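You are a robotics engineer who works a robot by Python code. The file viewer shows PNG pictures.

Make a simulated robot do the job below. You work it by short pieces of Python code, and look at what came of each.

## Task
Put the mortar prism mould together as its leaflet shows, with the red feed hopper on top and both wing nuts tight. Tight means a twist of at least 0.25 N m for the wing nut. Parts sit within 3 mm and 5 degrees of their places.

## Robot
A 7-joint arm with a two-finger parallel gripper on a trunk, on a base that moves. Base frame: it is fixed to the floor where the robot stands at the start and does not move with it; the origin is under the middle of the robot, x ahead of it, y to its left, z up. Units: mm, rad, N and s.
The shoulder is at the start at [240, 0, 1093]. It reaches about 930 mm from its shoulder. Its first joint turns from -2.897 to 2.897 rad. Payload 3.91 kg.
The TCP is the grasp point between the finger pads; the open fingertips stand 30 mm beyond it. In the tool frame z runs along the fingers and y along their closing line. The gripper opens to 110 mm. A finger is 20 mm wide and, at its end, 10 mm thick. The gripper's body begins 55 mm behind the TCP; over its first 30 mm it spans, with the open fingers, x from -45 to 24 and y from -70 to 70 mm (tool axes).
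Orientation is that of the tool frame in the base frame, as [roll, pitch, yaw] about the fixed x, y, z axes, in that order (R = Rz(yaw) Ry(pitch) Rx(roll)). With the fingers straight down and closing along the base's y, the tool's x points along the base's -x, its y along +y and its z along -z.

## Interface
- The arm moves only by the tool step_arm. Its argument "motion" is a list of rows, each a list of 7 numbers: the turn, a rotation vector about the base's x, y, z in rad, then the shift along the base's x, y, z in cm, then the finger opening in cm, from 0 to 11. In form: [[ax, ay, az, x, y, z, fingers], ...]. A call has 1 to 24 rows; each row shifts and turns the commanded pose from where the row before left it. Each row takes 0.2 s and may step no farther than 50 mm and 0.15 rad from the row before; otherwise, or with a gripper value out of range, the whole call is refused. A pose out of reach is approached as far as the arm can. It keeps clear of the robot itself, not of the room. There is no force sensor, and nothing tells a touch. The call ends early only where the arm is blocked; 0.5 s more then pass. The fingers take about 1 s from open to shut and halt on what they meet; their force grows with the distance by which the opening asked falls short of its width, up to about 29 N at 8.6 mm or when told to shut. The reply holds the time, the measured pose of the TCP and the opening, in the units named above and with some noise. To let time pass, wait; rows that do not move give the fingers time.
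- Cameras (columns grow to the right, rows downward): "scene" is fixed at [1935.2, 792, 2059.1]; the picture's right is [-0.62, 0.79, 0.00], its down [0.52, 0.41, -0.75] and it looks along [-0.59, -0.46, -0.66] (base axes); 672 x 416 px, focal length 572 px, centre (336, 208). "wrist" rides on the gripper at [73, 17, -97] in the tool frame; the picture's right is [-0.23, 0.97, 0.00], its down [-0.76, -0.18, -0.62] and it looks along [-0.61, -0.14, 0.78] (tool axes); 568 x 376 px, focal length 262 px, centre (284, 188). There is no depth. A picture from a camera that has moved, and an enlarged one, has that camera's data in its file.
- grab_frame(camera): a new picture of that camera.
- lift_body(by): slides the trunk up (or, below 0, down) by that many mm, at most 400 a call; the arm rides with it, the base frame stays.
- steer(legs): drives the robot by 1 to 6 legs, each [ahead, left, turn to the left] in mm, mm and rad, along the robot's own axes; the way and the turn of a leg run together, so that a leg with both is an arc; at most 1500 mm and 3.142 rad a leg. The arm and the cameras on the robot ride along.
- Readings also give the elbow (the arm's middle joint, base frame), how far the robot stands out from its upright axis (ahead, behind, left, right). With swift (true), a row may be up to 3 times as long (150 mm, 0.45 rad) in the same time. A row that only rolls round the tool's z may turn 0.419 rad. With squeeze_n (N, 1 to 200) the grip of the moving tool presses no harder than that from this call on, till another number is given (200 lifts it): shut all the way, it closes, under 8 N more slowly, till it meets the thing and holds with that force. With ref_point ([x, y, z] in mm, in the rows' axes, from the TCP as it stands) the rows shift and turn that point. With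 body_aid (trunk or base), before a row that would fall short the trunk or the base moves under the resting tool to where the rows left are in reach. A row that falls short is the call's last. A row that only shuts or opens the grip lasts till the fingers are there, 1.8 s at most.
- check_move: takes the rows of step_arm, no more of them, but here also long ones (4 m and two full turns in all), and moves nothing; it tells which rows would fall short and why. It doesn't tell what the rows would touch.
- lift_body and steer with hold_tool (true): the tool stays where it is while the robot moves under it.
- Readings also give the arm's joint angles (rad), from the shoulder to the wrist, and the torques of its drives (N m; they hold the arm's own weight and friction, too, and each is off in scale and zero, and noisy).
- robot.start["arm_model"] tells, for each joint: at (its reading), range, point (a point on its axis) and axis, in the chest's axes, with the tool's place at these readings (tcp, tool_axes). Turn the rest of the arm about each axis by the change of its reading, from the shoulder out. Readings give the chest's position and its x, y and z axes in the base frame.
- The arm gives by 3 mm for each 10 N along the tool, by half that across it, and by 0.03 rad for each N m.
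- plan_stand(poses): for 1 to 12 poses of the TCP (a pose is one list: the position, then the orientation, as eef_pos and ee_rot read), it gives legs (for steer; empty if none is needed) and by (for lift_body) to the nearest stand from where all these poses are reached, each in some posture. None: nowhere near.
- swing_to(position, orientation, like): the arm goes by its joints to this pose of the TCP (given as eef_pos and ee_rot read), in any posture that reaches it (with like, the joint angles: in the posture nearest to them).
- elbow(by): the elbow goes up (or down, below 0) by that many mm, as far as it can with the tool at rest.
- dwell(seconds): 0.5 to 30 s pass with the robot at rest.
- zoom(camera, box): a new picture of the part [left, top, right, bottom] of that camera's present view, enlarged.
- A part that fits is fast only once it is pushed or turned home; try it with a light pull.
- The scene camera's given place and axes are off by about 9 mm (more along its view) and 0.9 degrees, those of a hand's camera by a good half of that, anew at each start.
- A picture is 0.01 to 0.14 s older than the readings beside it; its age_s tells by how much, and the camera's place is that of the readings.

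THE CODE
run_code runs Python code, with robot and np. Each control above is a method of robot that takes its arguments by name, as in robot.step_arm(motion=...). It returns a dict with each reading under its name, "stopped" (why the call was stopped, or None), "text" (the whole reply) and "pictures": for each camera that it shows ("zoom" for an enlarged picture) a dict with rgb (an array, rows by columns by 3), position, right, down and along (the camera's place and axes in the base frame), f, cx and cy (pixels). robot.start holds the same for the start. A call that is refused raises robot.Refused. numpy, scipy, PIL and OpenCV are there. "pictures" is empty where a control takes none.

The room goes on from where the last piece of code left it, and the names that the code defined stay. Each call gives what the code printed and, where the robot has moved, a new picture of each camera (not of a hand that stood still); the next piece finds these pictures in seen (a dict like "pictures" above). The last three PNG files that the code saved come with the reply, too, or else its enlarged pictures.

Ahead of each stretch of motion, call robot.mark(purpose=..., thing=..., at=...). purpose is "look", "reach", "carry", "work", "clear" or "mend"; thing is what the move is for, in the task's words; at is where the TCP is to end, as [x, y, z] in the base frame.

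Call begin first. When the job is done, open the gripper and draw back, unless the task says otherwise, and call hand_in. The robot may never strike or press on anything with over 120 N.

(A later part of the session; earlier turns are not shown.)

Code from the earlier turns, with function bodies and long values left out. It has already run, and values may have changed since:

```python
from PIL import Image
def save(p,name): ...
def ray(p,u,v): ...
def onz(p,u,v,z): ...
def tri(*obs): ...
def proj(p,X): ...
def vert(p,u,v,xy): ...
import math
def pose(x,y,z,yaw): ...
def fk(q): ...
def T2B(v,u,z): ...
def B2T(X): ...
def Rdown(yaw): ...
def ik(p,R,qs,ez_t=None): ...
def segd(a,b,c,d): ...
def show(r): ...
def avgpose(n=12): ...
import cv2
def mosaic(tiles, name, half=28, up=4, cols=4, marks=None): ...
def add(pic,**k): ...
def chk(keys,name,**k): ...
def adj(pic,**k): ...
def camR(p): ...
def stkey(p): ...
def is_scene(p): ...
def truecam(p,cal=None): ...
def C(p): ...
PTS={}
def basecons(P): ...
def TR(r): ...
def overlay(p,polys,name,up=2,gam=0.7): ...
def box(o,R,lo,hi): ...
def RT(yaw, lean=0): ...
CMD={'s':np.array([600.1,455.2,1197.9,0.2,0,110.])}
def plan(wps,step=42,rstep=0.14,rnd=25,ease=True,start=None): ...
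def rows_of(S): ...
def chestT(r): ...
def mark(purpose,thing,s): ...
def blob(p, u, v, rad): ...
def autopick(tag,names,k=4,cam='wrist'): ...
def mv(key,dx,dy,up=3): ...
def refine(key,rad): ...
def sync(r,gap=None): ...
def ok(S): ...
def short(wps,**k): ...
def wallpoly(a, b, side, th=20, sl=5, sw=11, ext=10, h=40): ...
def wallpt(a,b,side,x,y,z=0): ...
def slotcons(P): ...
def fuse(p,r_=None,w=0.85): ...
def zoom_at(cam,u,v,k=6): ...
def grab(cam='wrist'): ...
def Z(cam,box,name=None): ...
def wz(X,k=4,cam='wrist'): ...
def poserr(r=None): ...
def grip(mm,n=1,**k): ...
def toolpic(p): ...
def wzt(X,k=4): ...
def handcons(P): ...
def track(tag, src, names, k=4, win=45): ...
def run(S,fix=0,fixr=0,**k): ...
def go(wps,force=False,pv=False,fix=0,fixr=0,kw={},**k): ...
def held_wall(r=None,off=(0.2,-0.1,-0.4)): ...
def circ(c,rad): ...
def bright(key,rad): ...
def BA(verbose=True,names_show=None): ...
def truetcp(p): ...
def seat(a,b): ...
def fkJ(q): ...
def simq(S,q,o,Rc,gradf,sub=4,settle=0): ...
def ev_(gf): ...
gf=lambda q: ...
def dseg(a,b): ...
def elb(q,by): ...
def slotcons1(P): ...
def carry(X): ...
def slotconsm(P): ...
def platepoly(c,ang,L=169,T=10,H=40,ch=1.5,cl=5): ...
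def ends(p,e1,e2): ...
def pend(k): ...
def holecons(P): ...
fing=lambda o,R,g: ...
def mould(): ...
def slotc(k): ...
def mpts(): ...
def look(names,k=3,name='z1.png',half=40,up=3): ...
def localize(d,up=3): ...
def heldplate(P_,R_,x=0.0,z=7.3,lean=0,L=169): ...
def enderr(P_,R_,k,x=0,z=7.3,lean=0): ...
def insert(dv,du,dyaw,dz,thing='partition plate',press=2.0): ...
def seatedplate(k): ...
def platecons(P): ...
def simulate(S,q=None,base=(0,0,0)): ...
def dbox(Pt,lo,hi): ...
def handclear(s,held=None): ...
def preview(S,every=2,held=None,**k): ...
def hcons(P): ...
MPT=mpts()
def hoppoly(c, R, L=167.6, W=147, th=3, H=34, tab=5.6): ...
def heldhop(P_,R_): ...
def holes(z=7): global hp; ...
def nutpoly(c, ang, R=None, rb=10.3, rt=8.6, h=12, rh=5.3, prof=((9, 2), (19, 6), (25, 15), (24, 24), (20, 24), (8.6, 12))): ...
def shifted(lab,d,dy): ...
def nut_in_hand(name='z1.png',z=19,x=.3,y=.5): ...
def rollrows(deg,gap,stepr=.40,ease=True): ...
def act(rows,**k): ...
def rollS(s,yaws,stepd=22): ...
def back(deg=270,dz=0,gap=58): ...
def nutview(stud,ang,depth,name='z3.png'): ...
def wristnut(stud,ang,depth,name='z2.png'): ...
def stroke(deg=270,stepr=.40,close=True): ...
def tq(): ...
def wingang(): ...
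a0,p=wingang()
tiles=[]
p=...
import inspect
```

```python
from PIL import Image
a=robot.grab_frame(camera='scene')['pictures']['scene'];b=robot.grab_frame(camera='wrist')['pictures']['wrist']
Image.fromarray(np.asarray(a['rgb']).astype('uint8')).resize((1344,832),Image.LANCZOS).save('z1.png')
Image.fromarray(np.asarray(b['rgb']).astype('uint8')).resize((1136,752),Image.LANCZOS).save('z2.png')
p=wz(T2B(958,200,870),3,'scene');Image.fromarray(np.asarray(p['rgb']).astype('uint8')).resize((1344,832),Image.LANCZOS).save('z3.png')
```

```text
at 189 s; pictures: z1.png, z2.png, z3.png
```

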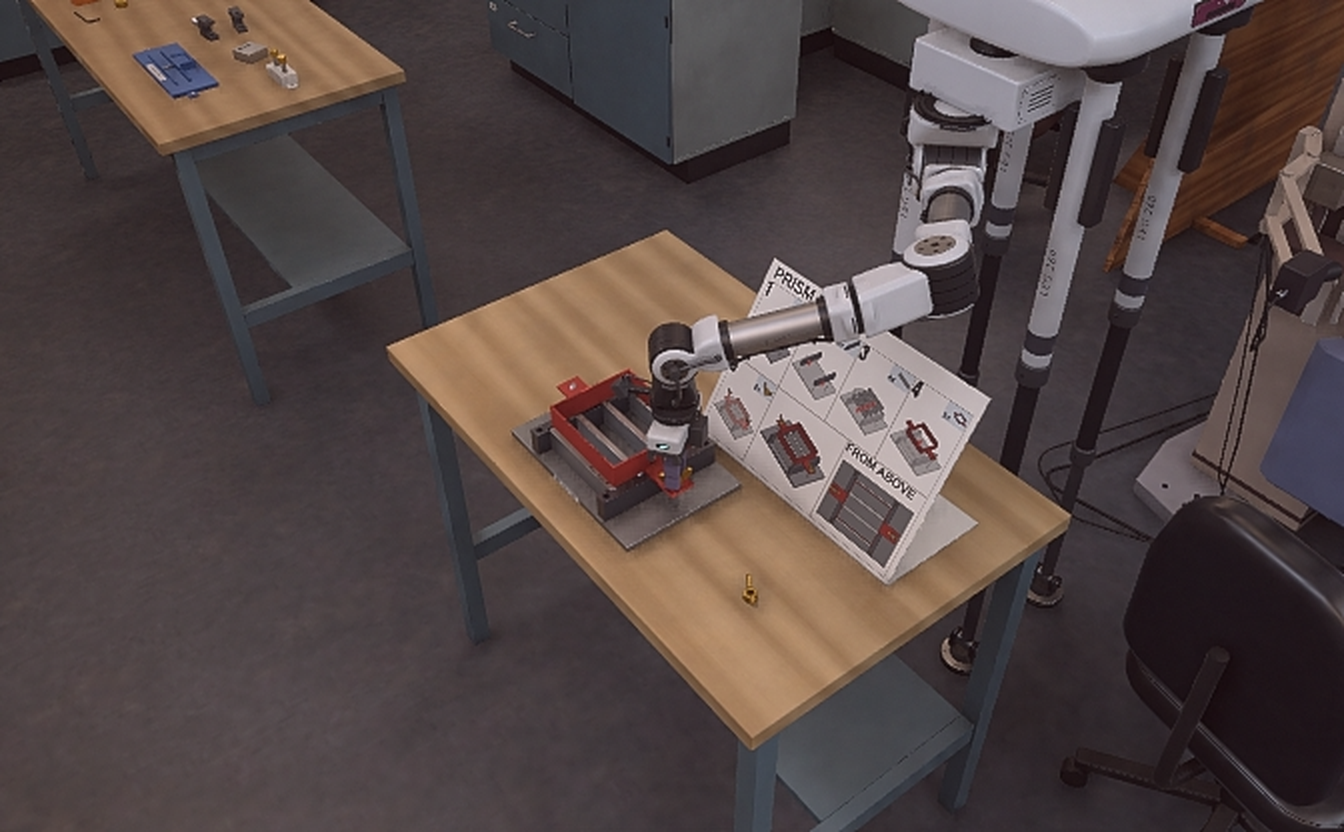

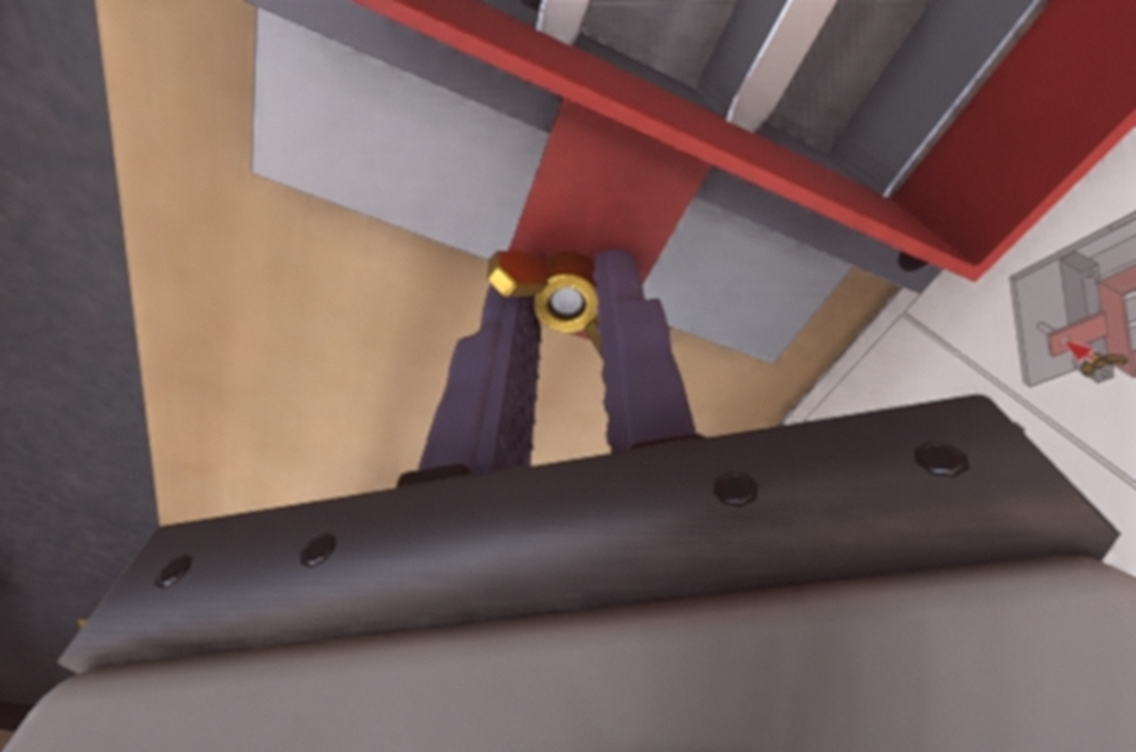

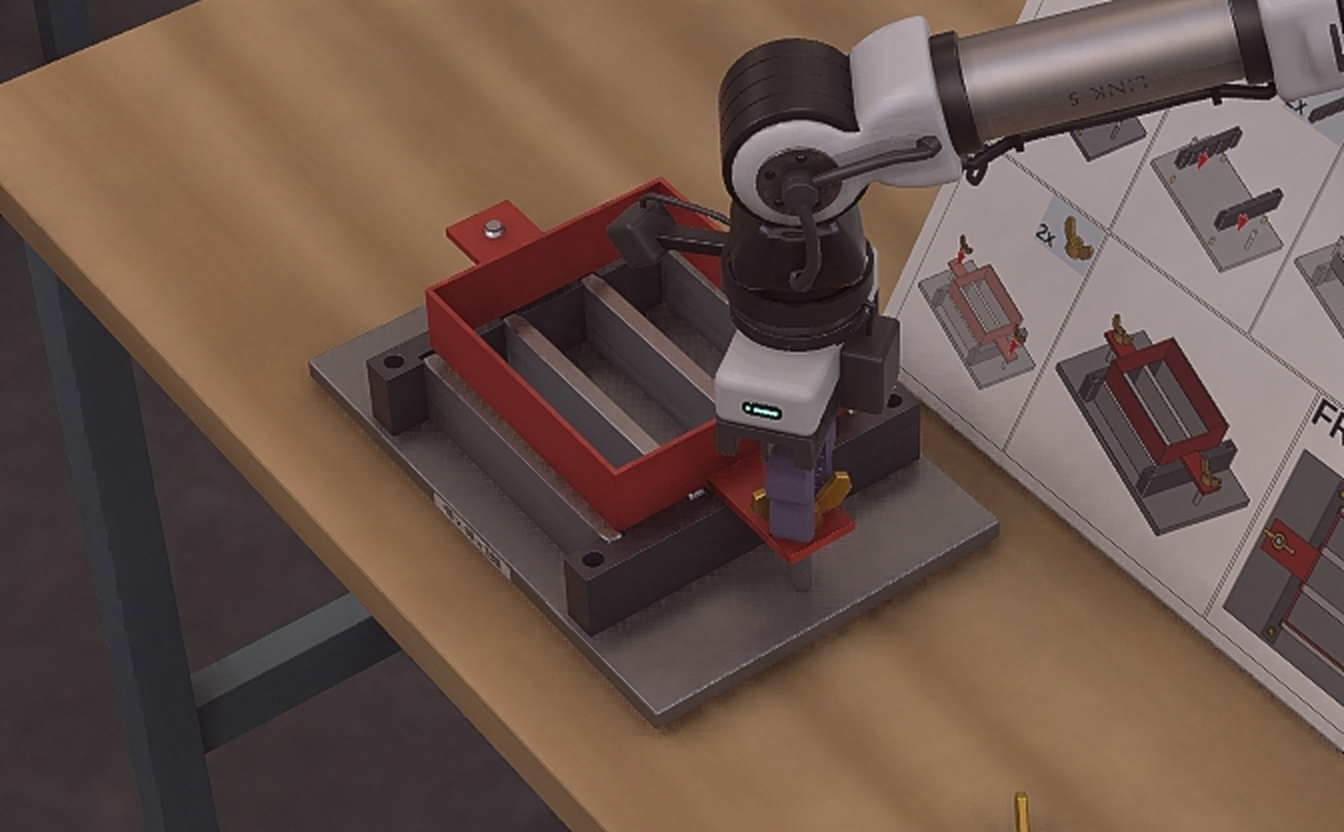

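```python
n2=B2T(PTS['n2']);sR=B2T(PTS['sR'])
for yw in (238,58):
    print('--- yaw',yw)
    s0=CMD['s'].copy();s0[5]=36
    S=plan([[s0[0],s0[1],950,124,0,36],[n2[0]-.5,n2[1]-1.8-40,945,yw-(yw-124)*.1,0,36],[n2[0]-.5,n2[1]-1.8,900,yw,0,36]],start=s0,rnd=15)
    print(len(S),ok(S));q=preview(S,3)
    S2=plan([[None,None,851.3,yw,0,30]],start=S[-1]);q=preview(S2,1,q=q)
    S3=plan([[None,None,900,yw,0,0],[965,400,975,yw+(295-yw)*.25],[960,90,975,295-(295-yw)*.05],[sR[0]-.5,sR[1]-1.8,940,295]],start=S2[-1]);print(len(S3));q=preview(S3,3,q=q)
    S4=plan([[None,None,915]],start=S3[-1]);q=preview(S4,0,q=q)
    S5=rollS(S4[-1],[-5,265,-5,265,-5]);q=preview(S5,6,q=q)
```

```text
1.86  1.36  1.31  1.34 -0.25] elb [ 634.  494. 1226.] leaf 73 95 163
9 [971. 407. 947. 191.   0.  36.] [-0.87  1.78  1.88  1.3   1.28  1.33 -0.55] elb [ 629.  499. 1227.] leaf 74 95 167
12 [975. 441. 946. 214.   0.  36.] [-0.88  1.78  1.92  1.23  1.25  1.33 -0.86] elb [ 627.  501. 1227.] leaf 74 94 162
15 [978. 490. 912. 235.   0.  36.] [-0.88  1.72  1.97  1.1   1.24  1.29 -1.1 ] elb [ 627.  505. 1205.] leaf 52 71 142
17 [978. 500. 900. 238.   0.  36.] [-0.88  1.7   1.98  1.07  1.25  1.28 -1.12] elb [ 628.  505. 1198.] leaf 44 63 137
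min clearance up/fore/hand [44, 63, 133] end q [-0.88  1.7   1.98  1.07  1.25  1.28 -1.12] elb [ 628.  505. 1198.]
0 [978. 500. 876. 238.   0.  33.] [-0.87  1.67  2.    1.06  1.26  1.25 -1.12] elb [ 631.  504. 1184.] leaf 30 48 132
1 [978. 500. 851. 238.   0.  30.] [-0.86  1.63  2.02  1.03  1.28  1.22 -1.11] elb [ 634.  501. 1170.] leaf 16 33 126
2 [978. 500. 851. 238.   0.  30.] [-0.86  1.63  2.02  1.03  1.28  1.22 -1.11] elb [ 634.  501. 1170.] leaf 16 33 126
min clearance up/fore/hand [16, 33, 126] end q [-0.86  1.63  2.02  1.03  1.28  1.22 -1.11] elb [ 634.  501. 1170.]
16
0 [977. 499. 873. 238.   0.  17.] [-0.87  1.66  2.    1.06  1.27  1.25 -1.13] elb [ 631.  503. 1183.] leaf 29 47 137
3 [968. 423. 956. 249.   0.   0.] [-0.88  1.84  1.95  1.29  1.2   1.3  -1.51] elb [ 624.  498. 1246.] leaf 93 112 164
6 [964. 310. 975. 264.   0.   0.] [-0.77  1.88  1.9   1.43  1.21  1.3  -2.02] elb [ 648.  466. 1263.] leaf 106 134 169
9 [962. 193. 975. 279.   0.   0.] [-0.58  1.87  1.88  1.44  1.23  1.32 -2.49] elb [ 685.  411. 1259.] leaf 103 142 165
12 [959.  77. 964. 293.   0.   0.] [-0.33  1.87  1.96  1.35  1.18  1.28 -2.86] elb [ 716.  330. 1258.] leaf 106 154 185
15 [957.  37. 940. 295.   0.   0.] [-0.2   1.89  2.09  1.29  1.09  1.2  -2.92] elb [ 723.  287. 1261.] leaf 110 158 189
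min clearance up/fore/hand [29, 47, 137] end q [-0.2   1.89  2.09  1.29  1.09  1.2  -2.92] elb [ 723.  287. 1261.]
min clearance up/fore/hand [101, 149, 177] end q [-0.18  1.87  2.14  1.28  1.08  1.15 -2.91] elb [ 725.  281. 1253.]
0 [957.  37. 915. 274.   0.   0.] [-0.19  1.85  2.1   1.28  1.12  1.17 -2.55] elb [ 727.  286. 1245.] leaf 96 146 182
6 [957.  37. 915. 145.   0.   0.] [-0.25  1.73  1.91  1.28  1.32  1.3  -0.36] elb [ 731.  305. 1208.] leaf 64 116 194
12 [957.  37. 915.  16.   0.   0.] [-0.27  1.65  1.8   1.28  1.43  1.37  1.87] elb [ 732.  312. 1185.] leaf 45 98 176
18 [957.  37. 915.  99.   0.   0.] [-0.26  1.69  1.86  1.28  1.37  1.33  0.44] elb [ 731.  309. 1198.] leaf 55 108 185
24 [957.  37. 915. 223.   0.   0.] [-0.23  1.78  1.99  1.28  1.23  1.24 -1.71] elb [ 729.  297. 1226.] leaf 79 130 180
30 [957.  37. 915. 182.   0.   0.] [-0.24  1.74  1.94  1.28  1.29  1.28 -1.  ] elb [ 730.  303. 1214.] leaf 69 121 185
36 [957.  37. 915.  57.   0.   0.] [-0.27  1.66  1.82  1.28  1.41  1.36  1.16] elb [ 731.  311. 1190.] leaf 48 101 181
42 [957.  37. 915.  57.   0.   0.] [-0.27  1.66  1.82  1.28  1.41  1.36  1.16] elb [ 731.  311. 1189.] leaf 48 101 181
48 [957.  37. 915. 182.   0.   0.] [-0.24  1.74  1.93  1.28  1.3   1.28 -1.  ] elb [ 730.  304. 1212.] leaf 68 119 185
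54 [957.  37. 915. 223.   0.   0.] [-0.23  1.77  1.98  1.28  1.25  1.25 -1.71] elb [ 730.  299. 1222.] leaf 76 127 180
60 [957.  37. 915.  99.   0.   0.] [-0.26  1.68  1.84  1.28  1.38  1.34  0.44] elb [ 731.  310. 1195.] leaf 53 105 185
66 [957.  37. 915.  -5.   0.   0.] [-0.28  1.63  1.78  1.28  1.45  1.39  2.24] elb [ 732.  314. 1180.] leaf 40 94 156
min clearance up/fore/hand [40, 94, 156] end q [-0.28  1.63  1.78  1.28  1.45  1.39  2.24] elb [ 732.  314. 1180.]
--- yaw 58
12 every row is in reach
0 [958. 306. 935. 124.   0.  36.] [-0.8   1.73  1.82  1.45  1.38  1.34  0.37] elb [ 649.  480. 1214.] leaf 61 85 134
3 [965. 364. 948. 102.   0.  36.] [-0.86  1.72  1.79  1.38  1.38  1.39  0.89] elb [ 634.  497. 1212.] leaf 61 81 146
6 [973. 423. 946.  79.   0.  36.] [-0.9   1.69  1.78  1.27  1.39  1.41  1.43] elb [ 625.  508. 1201.] leaf 52 69 152
9 [978. 490. 912.  60.   0.  36.] [-0.92  1.62  1.79  1.1   1.43  1.4   1.93] elb [ 621.  513. 1174.] leaf 26 40 142
11 [978. 500. 900.  58.   0.  36.] [-0.92  1.6   1.8   1.07  1.43  1.38  1.99] elb [ 621.  513. 1167.] leaf 18 31 137
min clearance up/fore/hand [18, 31, 134] end q [-0.92  1.6   1.8   1.07  1.43  1.38  1.99] elb [ 621.  513. 1167.]
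0 [978. 500. 876.  58.   0.  33.] [-0.91  1.57  1.82  1.06  1.45  1.35  2.  ] elb [ 624.  511. 1154.] leaf 7 17 132
1 [978. 500. 851.  58.   0.  30.] [-0.9   1.53  1.83  1.03  1.47  1.32  2.01] elb [ 626.  508. 1141.] leaf 3 2 124
2 [978. 500. 851.  58.   0.  30.] [-0.9   1.53  1.83  1.03  1.47  1.32  2.01] elb [ 626.  508. 1141.] leaf 3 2 124
min clearance up/fore/hand [3, 2, 124] end q [-0.9   1.53  1.83  1.03  1.47  1.32  2.01] elb [ 626.  508. 1141.]
33
0 [978. 500. 874.  58.   0.  16.] [-0.91  1.56  1.82  1.06  1.45  1.35  1.99] elb [ 624.  511. 1153.] leaf 6 16 136
3 [973. 463. 928.  80.   0.   0.] [-0.92  1.66  1.79  1.19  1.41  1.4   1.5 ] elb [ 619.  514. 1188.] leaf 40 54 155
6 [968. 423. 958. 104.   0.   0.] [-0.91  1.72  1.78  1.29  1.37  1.41  0.99] elb [ 620.  510. 1212.] leaf 63 80 165
9 [965. 381. 975. 127.   0.   0.] [-0.88  1.77  1.78  1.36  1.33  1.41  0.48] elb [ 627.  500. 1229.] leaf 79 99 170
12 [964. 337. 975. 151.   0.   0.] [-0.83  1.8   1.81  1.41  1.3   1.38 -0.02] elb [ 639.  485. 1238.] leaf 85 110 172
15 [963. 292. 975. 175.   0.   0.] [-0.76  1.83  1.83  1.43  1.27  1.35 -0.51] elb [ 653.  466. 1247.] leaf 92 121 177
18 [963. 248. 975. 199.   0.   0.] [-0.68  1.85  1.85  1.45  1.25  1.34 -1.  ] elb [ 667.  443. 1253.] leaf 97 131 172
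21 [962. 204. 975. 222.   0.   0.] [-0.6   1.85  1.86  1.44  1.24  1.33 -1.49] elb [ 681.  419. 1255.] leaf 99 138 166
24 [961. 159. 975. 246.   0.   0.] [-0.52  1.86  1.87  1.42  1.24  1.33 -1.97] elb [ 695.  393. 1255.] leaf 100 142 165
27 [960. 115. 975. 270.   0.   0.] [-0.43  1.85  1.88  1.39  1.22  1.33 -2.43] elb [ 707.  362. 1255.] leaf 101 147 173
30 [958.  51. 949. 292.   0.   0.] [-0.26  1.86  1.99  1.31  1.17  1.26 -2.87] elb [ 722.  307. 1252.] leaf 101 151 194
32 [957.  37. 940. 295.   0.   0.] [-0.2   1.88  2.08  1.29  1.1   1.2  -2.92] elb [ 723.  288. 1259.] leaf 108 157 189
min clearance up/fore/hand [6, 16, 136] end q [-0.2   1.88  2.08  1.29  1.1   1.2  -2.92] elb [ 723.  288. 1259.]
min clearance up/fore/hand [101, 149, 177] end q [-0.18  1.87  2.14  1.28  1.08  1.15 -2.91] elb [ 726.  282. 1252.]
0 [957.  37. 915. 274.   0.   0.] [-0.19  1.85  2.1   1.28  1.13  1.17 -2.55] elb [ 727.  287. 1245.] leaf 96 145 182
6 [957.  37. 915. 145.   0.   0.] [-0.25  1.72  1.91  1.28  1.32  1.3  -0.36] elb [ 731.  305. 1208.] leaf 64 116 194
12 [957.  37. 915.  16.   0.   0.] [-0.27  1.65  1.8   1.28  1.43  1.37  1.87] elb [ 732.  312. 1185.] leaf 45 98 176
18 [957.  37. 915.  99.   0.   0.] [-0.26  1.69  1.86  1.28  1.37  1.33  0.44] elb [ 731.  309. 1198.] leaf 55 108 185
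24 [957.  37. 915. 223.   0.   0.] [-0.23  1.78  1.99  1.28  1.23  1.24 -1.71] elb [ 729.  298. 1226.] leaf 79 130 180
30 [957.  37. 915. 182.   0.   0.] [-0.24  1.74  1.94  1.28  1.29  1.28 -1.  ] elb [ 730.  303. 1214.] leaf 69 121 185
36 [957.  37. 915.  57.   0.   0.] [-0.27  1.66  1.82  1.28  1.41  1.36  1.16] elb [ 731.  311. 1189.] leaf 48 101 181
42 [957.  37. 915.  57.   0.   0.] [-0.27  1.66  1.82  1.28  1.41  1.36  1.16] elb [ 731.  311. 1189.] leaf 48 101 181
48 [957.  37. 915. 182.   0.   0.] [-0.24  1.74  1.93  1.28  1.3   1.29 -1.  ] elb [ 730.  304. 1212.] leaf 68 119 185
54 [957.  37. 915. 223.   0.   0.] [-0.23  1.77  1.97  1.28  1.25  1.25 -1.71] elb [ 730.  299. 1222.] leaf 76 127 180
60 [957.  37. 915.  99.   0.   0.] [-0.26  1.68  1.84  1.28  1.38  1.34  0.44] elb [ 731.  310. 1195.] leaf 53 105 185
66 [957.  37. 915.  -5.   0.   0.] [-0.28  1.63  1.78  1.28  1.45  1.39  2.24] elb [ 732.  314. 1180.] leaf 40 94 156
min clearance up/fore/hand [40, 94, 156] end q [-0.28  1.63  1.78  1.28  1.45  1.39  2.24] elb [ 732.  314. 1180.]
at 189 s; pictures: scene, wrist
```

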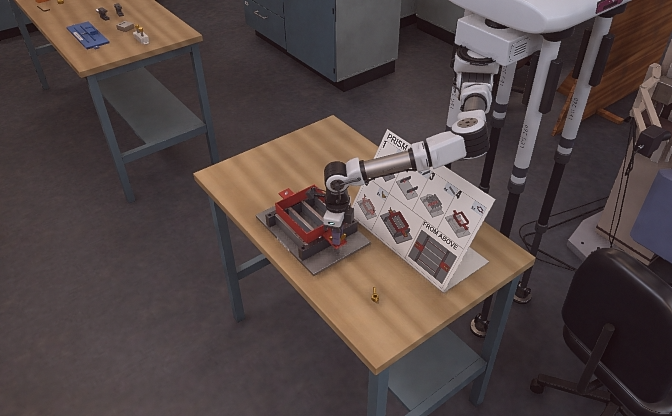

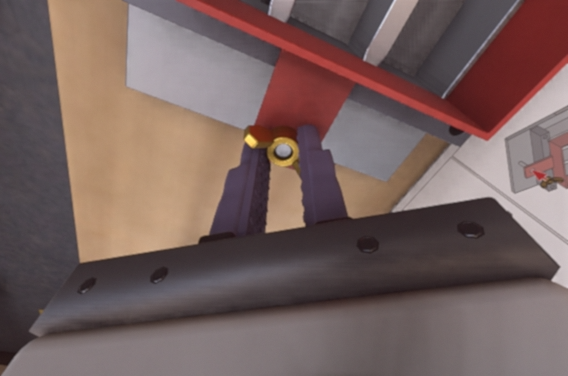

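```python
mark('clear','left wing nut',(957.9,305.6,950))
r=grip(36)
tgt=[n2[0]-.5,n2[1]-1.8,900,238,0,36]
mark('reach','second wing nut',tgt)
s0=CMD['s']
r=go([[s0[0],s0[1],955,124,0,36],[n2[0]-.5,n2[1]-1.8-40,945,238-11,0,36],tgt],rnd=15)
look(['n2'],k=4)
p=Z('wrist',[190,50,390,210]);overlay(p,nutpoly(PTS['n2'],58),'z2.png')
nutview('sL',-13,9.4)
```

```text
t 189.7 stop None tcp [1004.9   58.3  913.6] T [958.3 308.  913.6] yawT 124.42 zaxT [-0.  0. -1.] gap 36.5
   q [-0.787, 1.702, 1.85, 1.447, 1.4, 1.314, 0.358] elbowT [ 651.  479. 1205.] chest [ 277.  247. 1167.] tq [-0.8, 19.74, -9.02, -0.44, 0.15, 0.05, 0.05]
t 193.5 stop None tcp [1071.4  242.9  900.3] T [976.5 503.3 900.3] yawT 238.27 zaxT [ 0. -0. -1.] gap 36.5
   q [-0.885, 1.698, 1.983, 1.07, 1.244, 1.278, -1.119] elbowT [ 627.  506. 1201.] chest [ 278.  247. 1168.] tq [-0.22, 23.21, -6.89, -1.73, 0.24, 0.01, 0.06]
   err [-1.1  3.1  0.3] rot err mrad [-4.4 -1.5  4.7] rows 17
at 193 s; pictures: scene, wrist, z1.png, z2.png, z3.png
```

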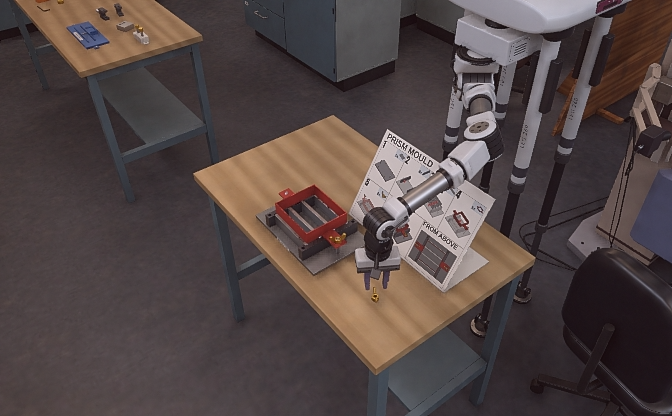

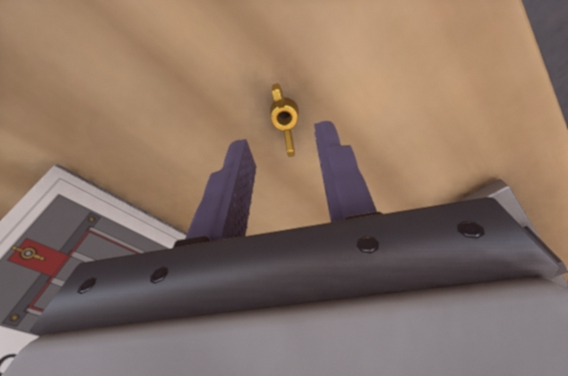

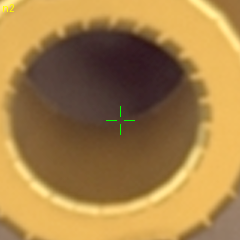

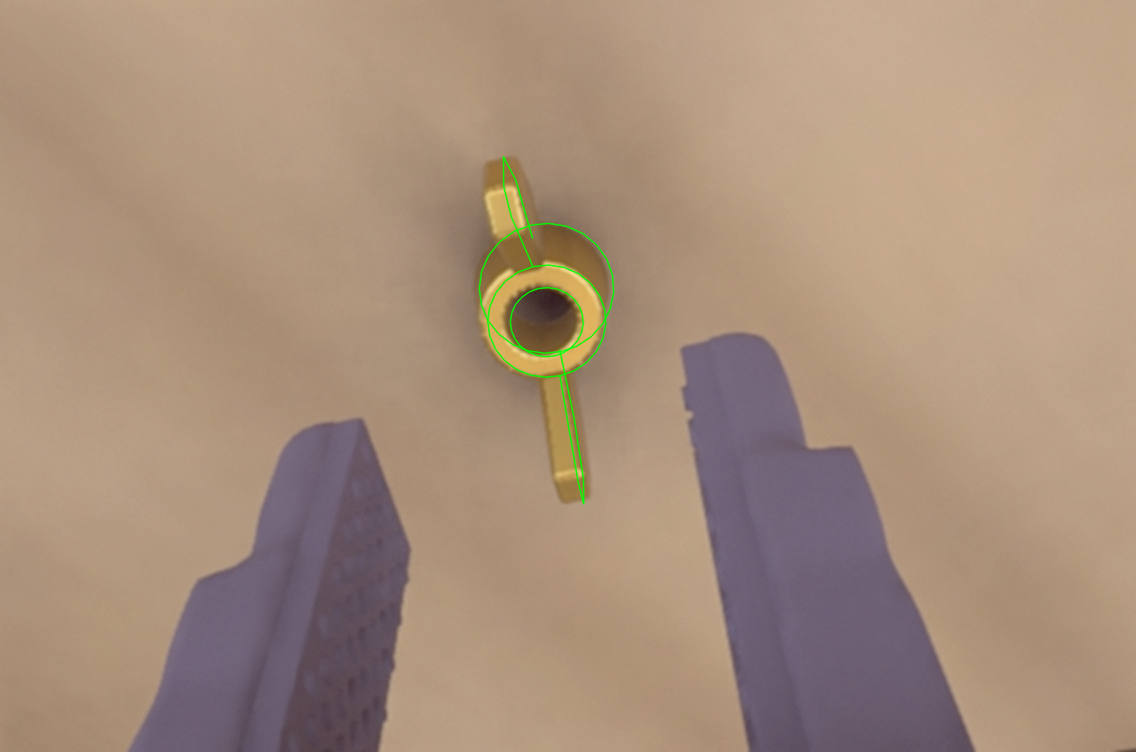

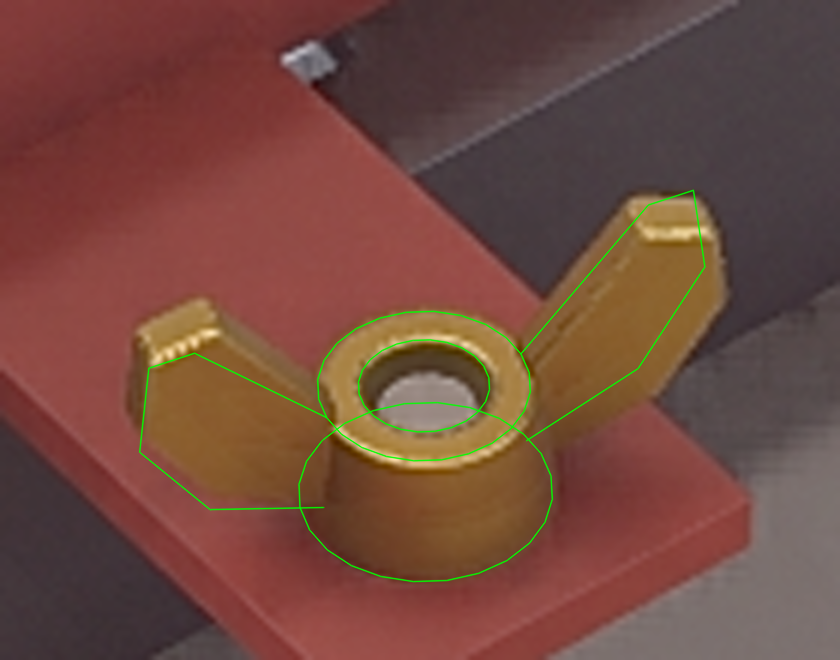

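```python
look(['n2'],k=4)
P_,R_=localize({'n2':(-11,-3)})
e=B2T(P_+R_@[.6,.55,P_[2]-PTS['n2'][2]]-PTS['n2']);print(e)
s=CMD['s'];S=plan([[s[0]-e[0],s[1]-e[1],851.3,238,0,30]],step=30);preview(S,1);print(ok(S))
p=wz(T2B(668,500,1100),4,'scene');save(p,'z2.png')
```

```text
res [ 0.1  0.   0.2 -0.6  0.1 -0.1 -0.   0.1]
true tcp [977.07 502.66 900.34] off [-0.54  2.44  0.34] rot [-4.56 -1.52  4.99]
[-0.16  0.55  0.  ]
0 [978. 500. 876. 238.   0.  33.] [-0.87  1.67  2.    1.06  1.26  1.25 -1.12] elb [ 631.  504. 1184.] leaf 30 48 132
1 [978. 500. 851. 238.   0.  30.] [-0.86  1.63  2.02  1.03  1.28  1.22 -1.11] elb [ 634.  501. 1170.] leaf 16 34 127
2 [978. 500. 851. 238.   0.  30.] [-0.86  1.63  2.02  1.03  1.28  1.22 -1.11] elb [ 634.  501. 1170.] leaf 16 34 127
min clearance up/fore/hand [16, 34, 127] end q [-0.86  1.63  2.02  1.03  1.28  1.22 -1.11] elb [ 634.  501. 1170.]
every row is in reach
at 193 s; pictures: scene, wrist, z1.png, z2.png
```

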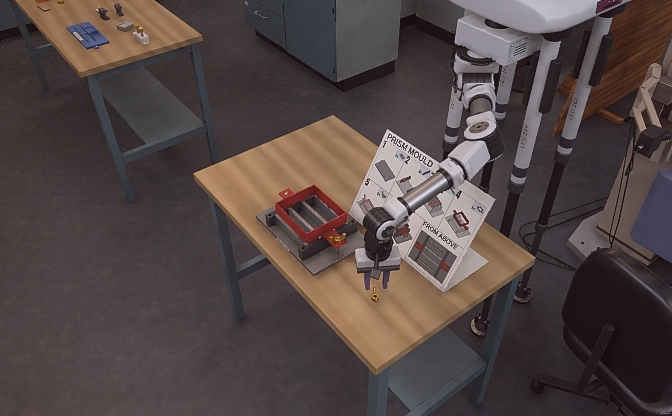

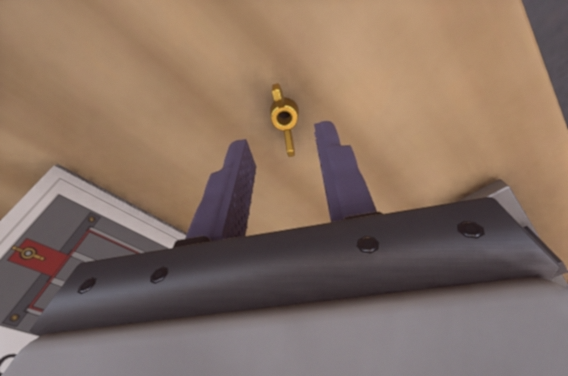

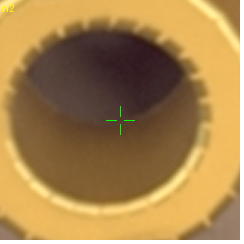

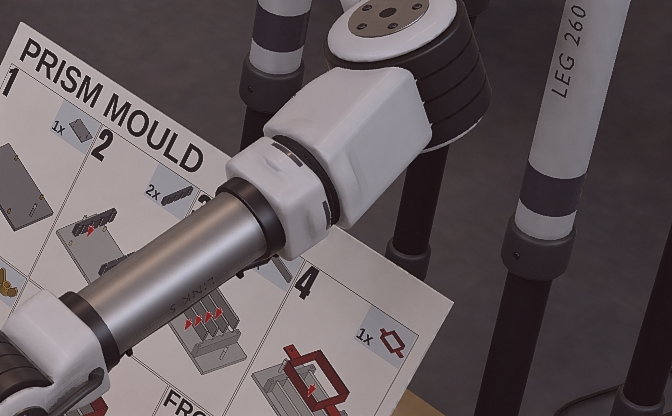

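```python
tg=[s[0]-e[0],s[1]-e[1],851.3,238,0,30]
mark('reach','second wing nut',tg)
r=robot.elbow(by=22);show(r);print(B2T(poserr()[0]).round(1))
S=plan([tg],step=30);preview(S,1);print(ok(S))
look(['n2'],k=4)
```

```text
t 194.3 stop None tcp [1071.8  242.6  899.8] T [977.  503.2 899.8] yawT 238.16 zaxT [ 0. -0. -1.] gap 36.5
   q [-0.841, 1.775, 2.142, 1.07, 1.084, 1.194, -1.082] elbowT [ 638.  493. 1220.] chest [ 278.  247. 1168.] tq [-0.69, 23.29, -6.84, -2.59, 0.07, 0.17, 0.04]
[-0.7  2.9 -0.2]
0 [978. 500. 876. 238.   0.  33.] [-0.84  1.73  2.12  1.06  1.13  1.19 -1.09] elb [ 637.  495. 1202.] leaf 46 67 132
1 [978. 500. 851. 238.   0.  30.] [-0.83  1.67  2.11  1.03  1.18  1.17 -1.1 ] elb [ 639.  495. 1184.] leaf 28 48 127
2 [978. 500. 851. 238.   0.  30.] [-0.84  1.66  2.09  1.03  1.2   1.18 -1.1 ] elb [ 638.  497. 1181.] leaf 25 45 127
min clearance up/fore/hand [25, 45, 127] end q [-0.84  1.66  2.09  1.03  1.2   1.18 -1.1 ] elb [ 638.  497. 1181.]
every row is in reach
at 194 s; pictures: scene, wrist, z1.png
```

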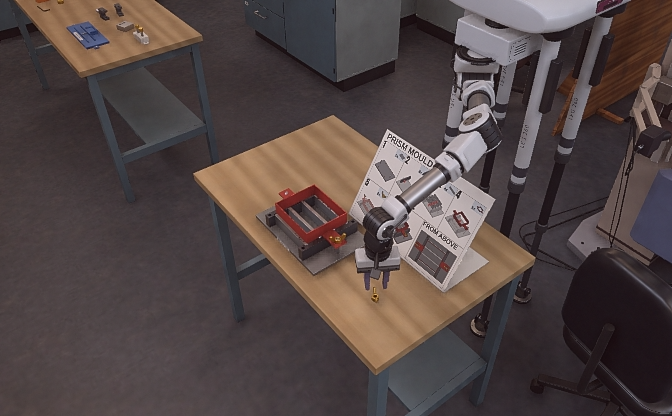

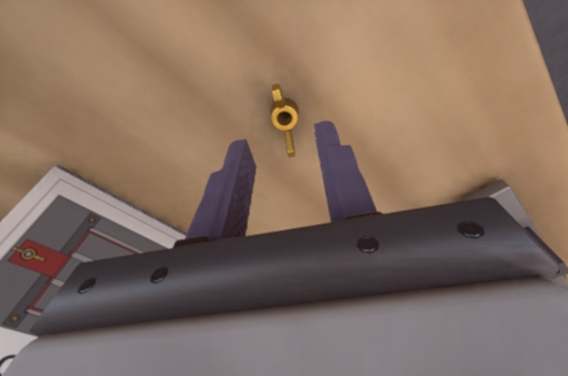

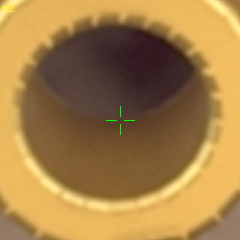

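```python
P_,R_=localize({'n2':(-1,-7)})
e=B2T(P_+R_@[.6,.55,P_[2]-PTS['n2'][2]]-PTS['n2']);print(e)
s=CMD['s'];tg=[s[0]-e[0],s[1]-e[1],851.3,238,0,30]
r=go([tg],step=30)
look(['n2'],k=2.5)
p=nut_in_hand('z2.png',x=.6,y=.55)
```

```text
res [ 0.   0.1 -0.3 -0.2  0.1 -0.1  0.1  0. ]
true tcp [977.   502.7  899.89] off [-0.62  2.48 -0.11] rot [-2.87 -2.38  2.99]
[-0.18  0.71  0.  ]
t 195.3 stop None tcp [1070.6  240.6  853.4] T [976.3 500.9 853.4] yawT 238.16 zaxT [ 0. -0. -1.] gap 30.4
   q [-0.819, 1.698, 2.171, 1.03, 1.115, 1.141, -1.079] elbowT [ 642.  493. 1192.] chest [ 278.  247. 1168.] tq [-0.44, 24.02, -6.61, -2.35, 0.1, 0.07, 0.02]
   err [-1.5  1.4  2.1] rot err mrad [-2.7 -2.5  2.7] rows 2
at 195 s; pictures: scene, wrist, z1.png, z2.png
```

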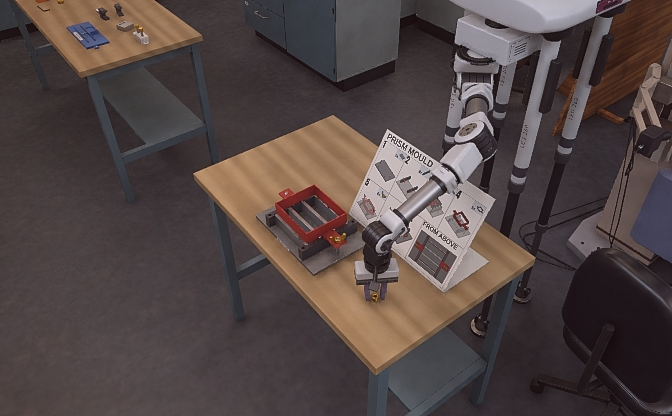

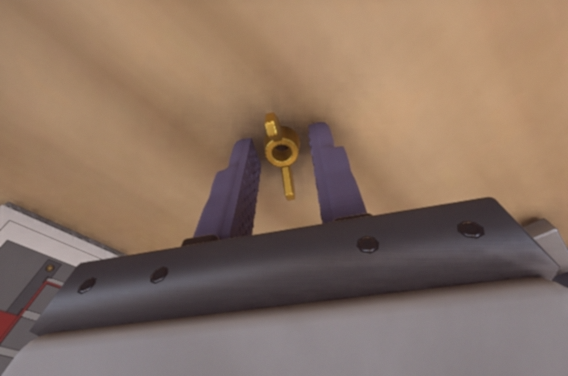

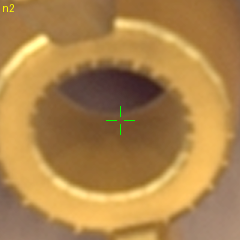

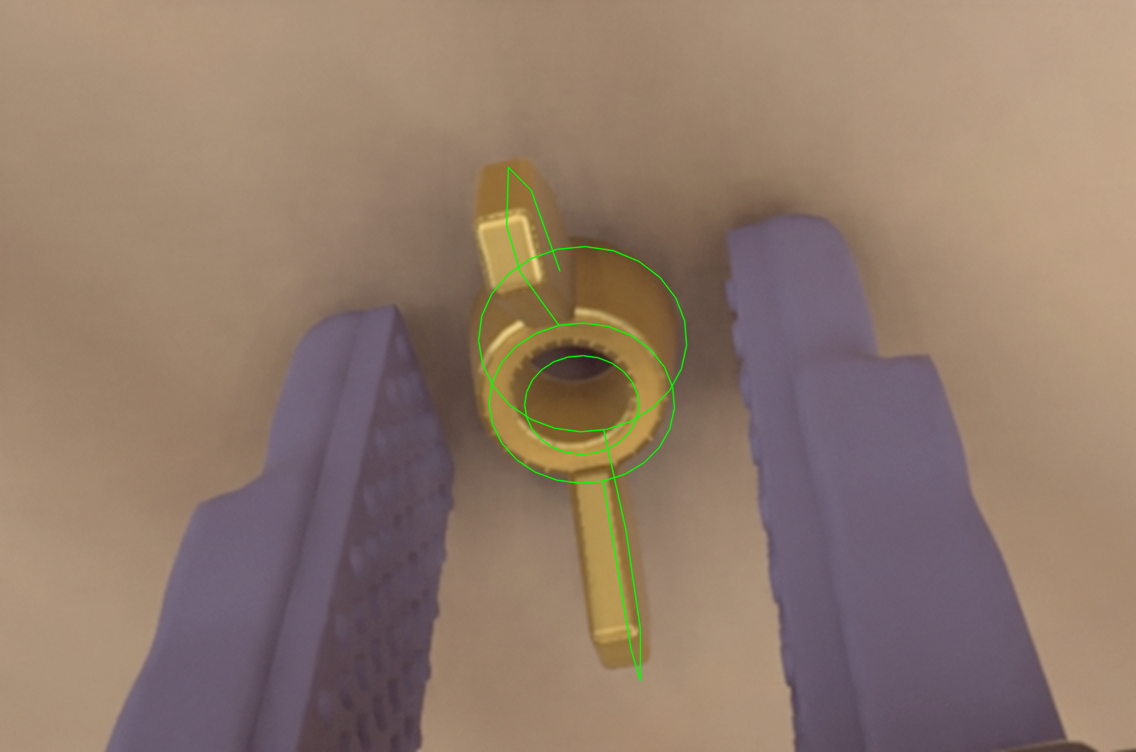

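```python
P_,R_=localize({'n2':(-9,11)})
print(R_.T@(PTS['n2']-P_))
ps=[robot.grab_frame(camera='wrist') for i in range(5)]
print([k for k in ps[0].keys()])
try: print(B2T(np.mean([p['eef_pos'] for p in ps],0)))
except Exception as ex: print(ex)
print(CMD['s'])
```

```text
res [ 0.2 -0.2  1.  -0.2 -0.3 -0.  -0.2  0.1]
true tcp [977.55 500.93 853.01] off [-0.24  1.42  1.71] rot [-2.86 -2.55  2.93]
[ 1.24 -0.17 20.46]
['stopped', 'text', 'taken', 'pictures']
'eef_pos'
[977.79 499.52 851.3  238.     0.    30.  ]
at 195 s; pictures: none, as the robot has not moved
```

```python
d=B2T(R_@np.array([.64,-.72,1.3]));print(d)
dB=T2B(*d)/10
r=act([[0,0,0,float(dB[0]),float(dB[1]),float(dB[2]),2.4],[0,0,0,0,0,0,0]])
p=nut_in_hand('z2.png',x=.6,y=.55)
print(wingang()[0])
```

```text
[-0.27  0.92 -1.3 ]
t 196.2 stop None tcp [1072.4  241.7  851.9] T [977.8 502.4 851.9] yawT 238.16 zaxT [ 0. -0. -1.] gap 19.1
   q [-0.82, 1.696, 2.171, 1.028, 1.117, 1.141, -1.077] elbowT [ 643.  494. 1190.] chest [ 278.  247. 1168.] tq [-0.19, 23.49, -6.68, -2.92, 0.13, 0.07, 0.06]
   err [0.2 2.  1.9] rot err mrad [-2.7 -2.5  2.7]
-3.6152192413488162
at 196 s; pictures: scene, wrist, z2.png
```

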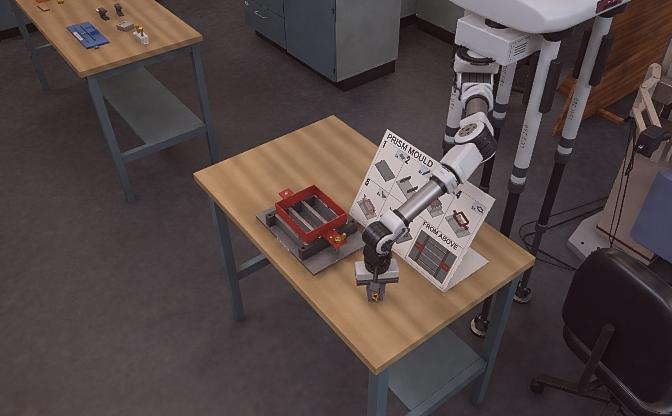

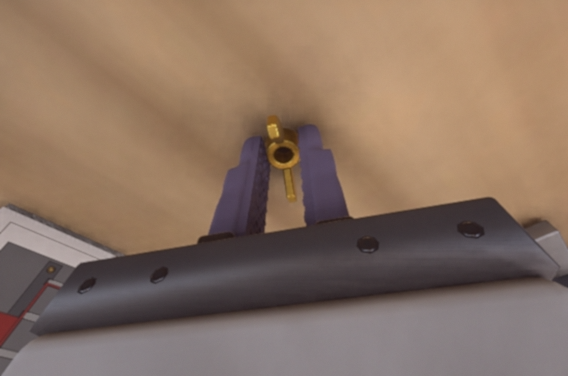

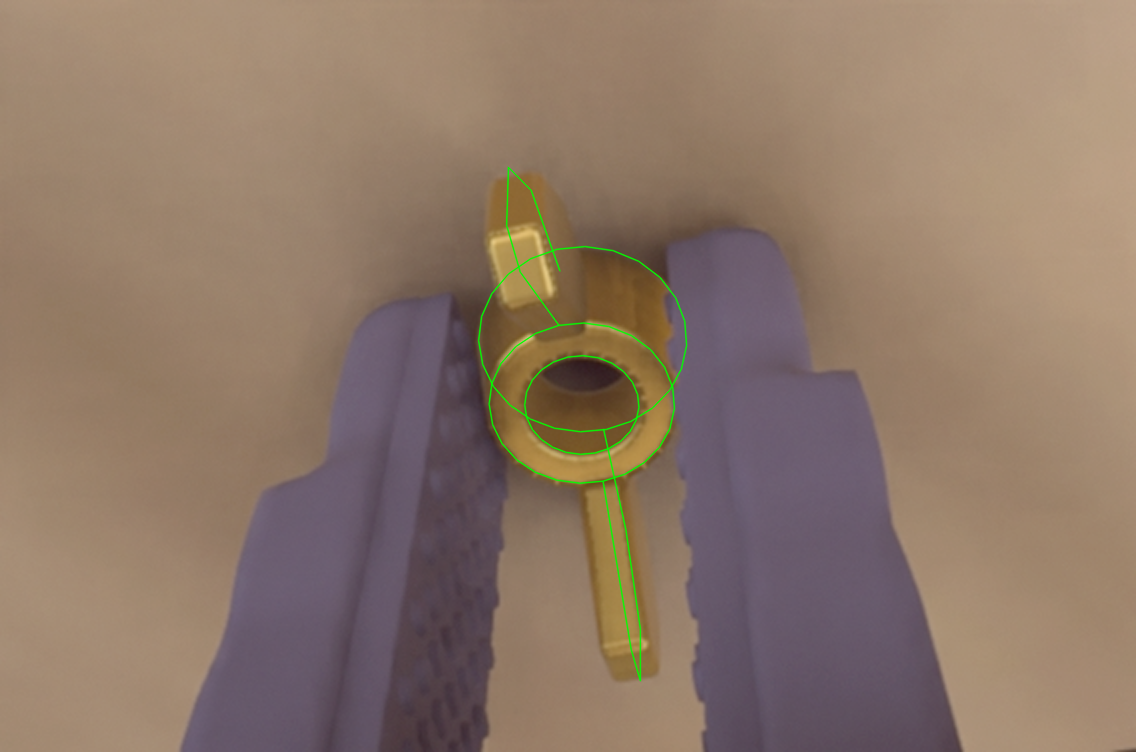

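```python
print([j['range'] for j in robot.start['arm_model']['joints']] if 'joints' in robot.start['arm_model'] else robot.start['arm_model'])
tg=[sR[0]-.5,sR[1]-1.8,936,285,0,0]
W=[[None,None,890,238,0,0],[968,410,975,250],[959,75,975,283],tg]
S=plan(W,rnd=22);preview(S,2);print(ok(S))
print(np.round(S[:,:4]))
```

```text
{'at': [-1.82736, 1.69995, 0.89012, 2.20749, 1.0184, 2.00992, 2.58989], 'range': [[-2.86234, 2.86234], [-1.15192, 2.16421], [-2.56563, 2.56563], [0.03491, 2.56563], [-2.86234, 2.86234], [-2.00713, 2.00713], [-3.00197, 3.00197]], 'point': [[100.0, 0.0, 100.0], [100.0, 0.0, 0.0], [72.8, 103.6, 13.9], [36.6, 349.5, 68.4], [134.5, 324.5, 134.1], [323.1, 208.3, 238.2], [323.1, 208.3, 168.2]], 'axis': [[0.0, 0.0, -1.0], [0.9673, 0.2538, 0.0], [-0.2517, 0.9592, 0.1288], [0.5833, 0.2565, -0.7707], [0.7706, -0.4747, 0.4252], [0.5246, 0.8513, -0.0004], [-0.0002, -0.0003, -1.0]], 'slides': [False, False, False, False, False, False, False], 'tcp': [323.1, 208.3, 33.2], 'tool_axes': [[-1.0, 0.0006, 0.0002], [0.0006, 1.0, -0.0003], [-0.0002, -0.0003, -1.0]]}
0 [977. 499. 872. 238.   0.   0.] [-0.84  1.72  2.12  1.06  1.14  1.18 -1.1 ] elb [ 637.  496. 1200.] leaf 44 64 136
2 [973. 453. 934. 244.   0.   0.] [-0.86  1.84  2.06  1.22  1.12  1.23 -1.33] elb [ 629.  494. 1245.] leaf 89 108 157
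4 [967. 387. 974. 252.   0.   0.] [-0.83  1.91  1.99  1.34  1.12  1.27 -1.62] elb [ 631.  481. 1272.] leaf 116 138 172
6 [965. 308. 975. 260.   0.   0.] [-0.75  1.91  1.94  1.42  1.16  1.28 -1.93] elb [ 649.  459. 1271.] leaf 114 142 170
8 [963. 230. 975. 268.   0.   0.] [-0.64  1.89  1.91  1.44  1.2   1.3  -2.23] elb [ 673.  428. 1265.] leaf 108 144 167
10 [961. 151. 975. 276.   0.   0.] [-0.5   1.87  1.89  1.42  1.22  1.31 -2.49] elb [ 697.  385. 1259.] leaf 104 147 166
12 [959.  73. 966. 283.   0.   0.] [-0.32  1.86  1.93  1.34  1.2   1.3  -2.7 ] elb [ 717.  329. 1255.] leaf 103 151 187
14 [957.  37. 936. 285.   0.   0.] [-0.22  1.84  2.02  1.29  1.17  1.24 -2.77] elb [ 726.  295. 1246.] leaf 96 146 196
15 [957.  37. 936. 285.   0.   0.] [-0.21  1.86  2.04  1.29  1.14  1.22 -2.76] elb [ 725.  292. 1250.] leaf 101 150 196
min clearance up/fore/hand [44, 64, 136] end q [-0.21  1.86  2.04  1.29  1.14  1.22 -2.76] elb [ 725.  292. 1250.]
every row is in reach
[[978. 500. 850. 238.]
 [977. 499. 872. 238.]
 [976. 481. 906. 241.]
 [973. 453. 934. 244.]
 [970. 424. 960. 248.]
 [967. 387. 974. 252.]
 [966. 348. 975. 256.]
 [965. 308. 975. 260.]
 [964. 269. 975. 264.]
 [963. 230. 975. 268.]
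 [962. 190. 975. 272.]
 [961. 151. 975. 276.]
 [960. 111. 975. 279.]
 [959.  73. 966. 283.]
 [957.  48. 947. 284.]
 [957.  37. 936. 285.]]
at 196 s; pictures: scene, wrist
```

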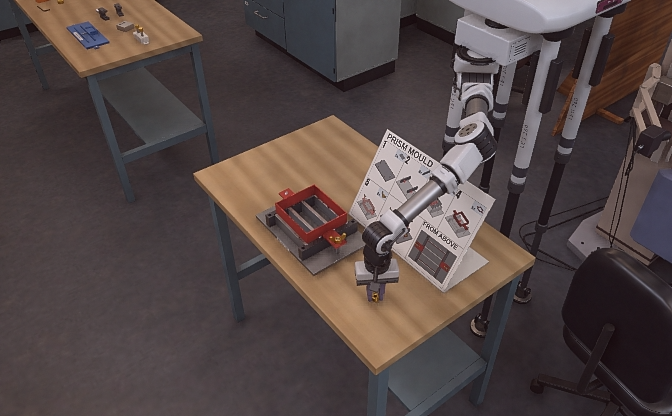

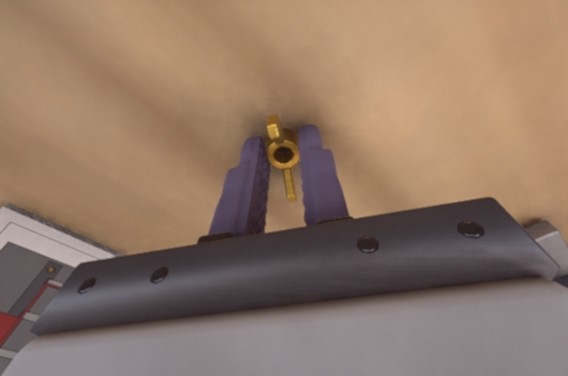

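```python
mark('carry','second wing nut',(sR[0],sR[1],917))
r=run(S)
for k in ['bFR','bNR']: MPT[k]=PTS[k]
MPT['RFb']=wallpt(PTS['hNR_'],PTS['hFR_'],1,102,-10);MPT['RNb']=wallpt(PTS['hNR_'],PTS['hFR_'],1,-102,-10)
pw=grab('wrist')
for k in ['hNR_','hFR_','RNo','RFo','RFb','RNb','bFR','bNR','sR','hNL_','hFL_','sL']: print(k,B2T(MPT[k]).round(1),np.round(proj(C(pw),MPT[k])))
overlay(pw,[MPT[k] for k in ['hNR_','hFR_','RNo','RFo','RFb','RNb','bFR','bNR','sR','hNL_','hFL_','sL']],'z2.png')
p=nut_in_hand('z3.png',x=.6,y=.55)
```

```text
t 199.8 stop None tcp [ 936.4 -201.4  937.6] T [957.   39.4 937.6] yawT 285.25 zaxT [ 0.01  0.   -1.  ] gap 19.1
   q [-0.216, 1.852, 2.042, 1.299, 1.154, 1.218, -2.772] elbowT [ 727.  295. 1253.] chest [ 276.  247. 1169.] tq [-0.79, 21.98, -7.96, -1.95, 0.16, 0.04, 0.09]
   err [0.2 2.4 1.6] rot err mrad [ 2.4 -5.1  4.4] rows 15
hNR_ [865.8  83.9 874.9] [122.  43.]
hFR_ [1049.6   82.9  874.9] [446.  55.]
RNo [855.8  94.  874.9] [96. 21.]
RFo [1059.7   92.9  874.9] [472.  36.]
RFb [1059.6   72.9  874.9] [456.  74.]
RNb [855.6  74.  874.9] [110.  62.]
bFR [1063.6   13.9  834.9] [407. 134.]
bNR [851.   15.  834.9] [156. 126.]
sR [957.3  38.8 890.1] [283. 133.]
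hNL_ [866.8 264.2 874.9] [ -349. -1477.]
hFL_ [1050.5  263.1  874.9] [  951. -1282.]
sL [958.8 308.5 890.1] [ -556. 24536.]
at 200 s; pictures: scene, wrist, z2.png, z3.png
```

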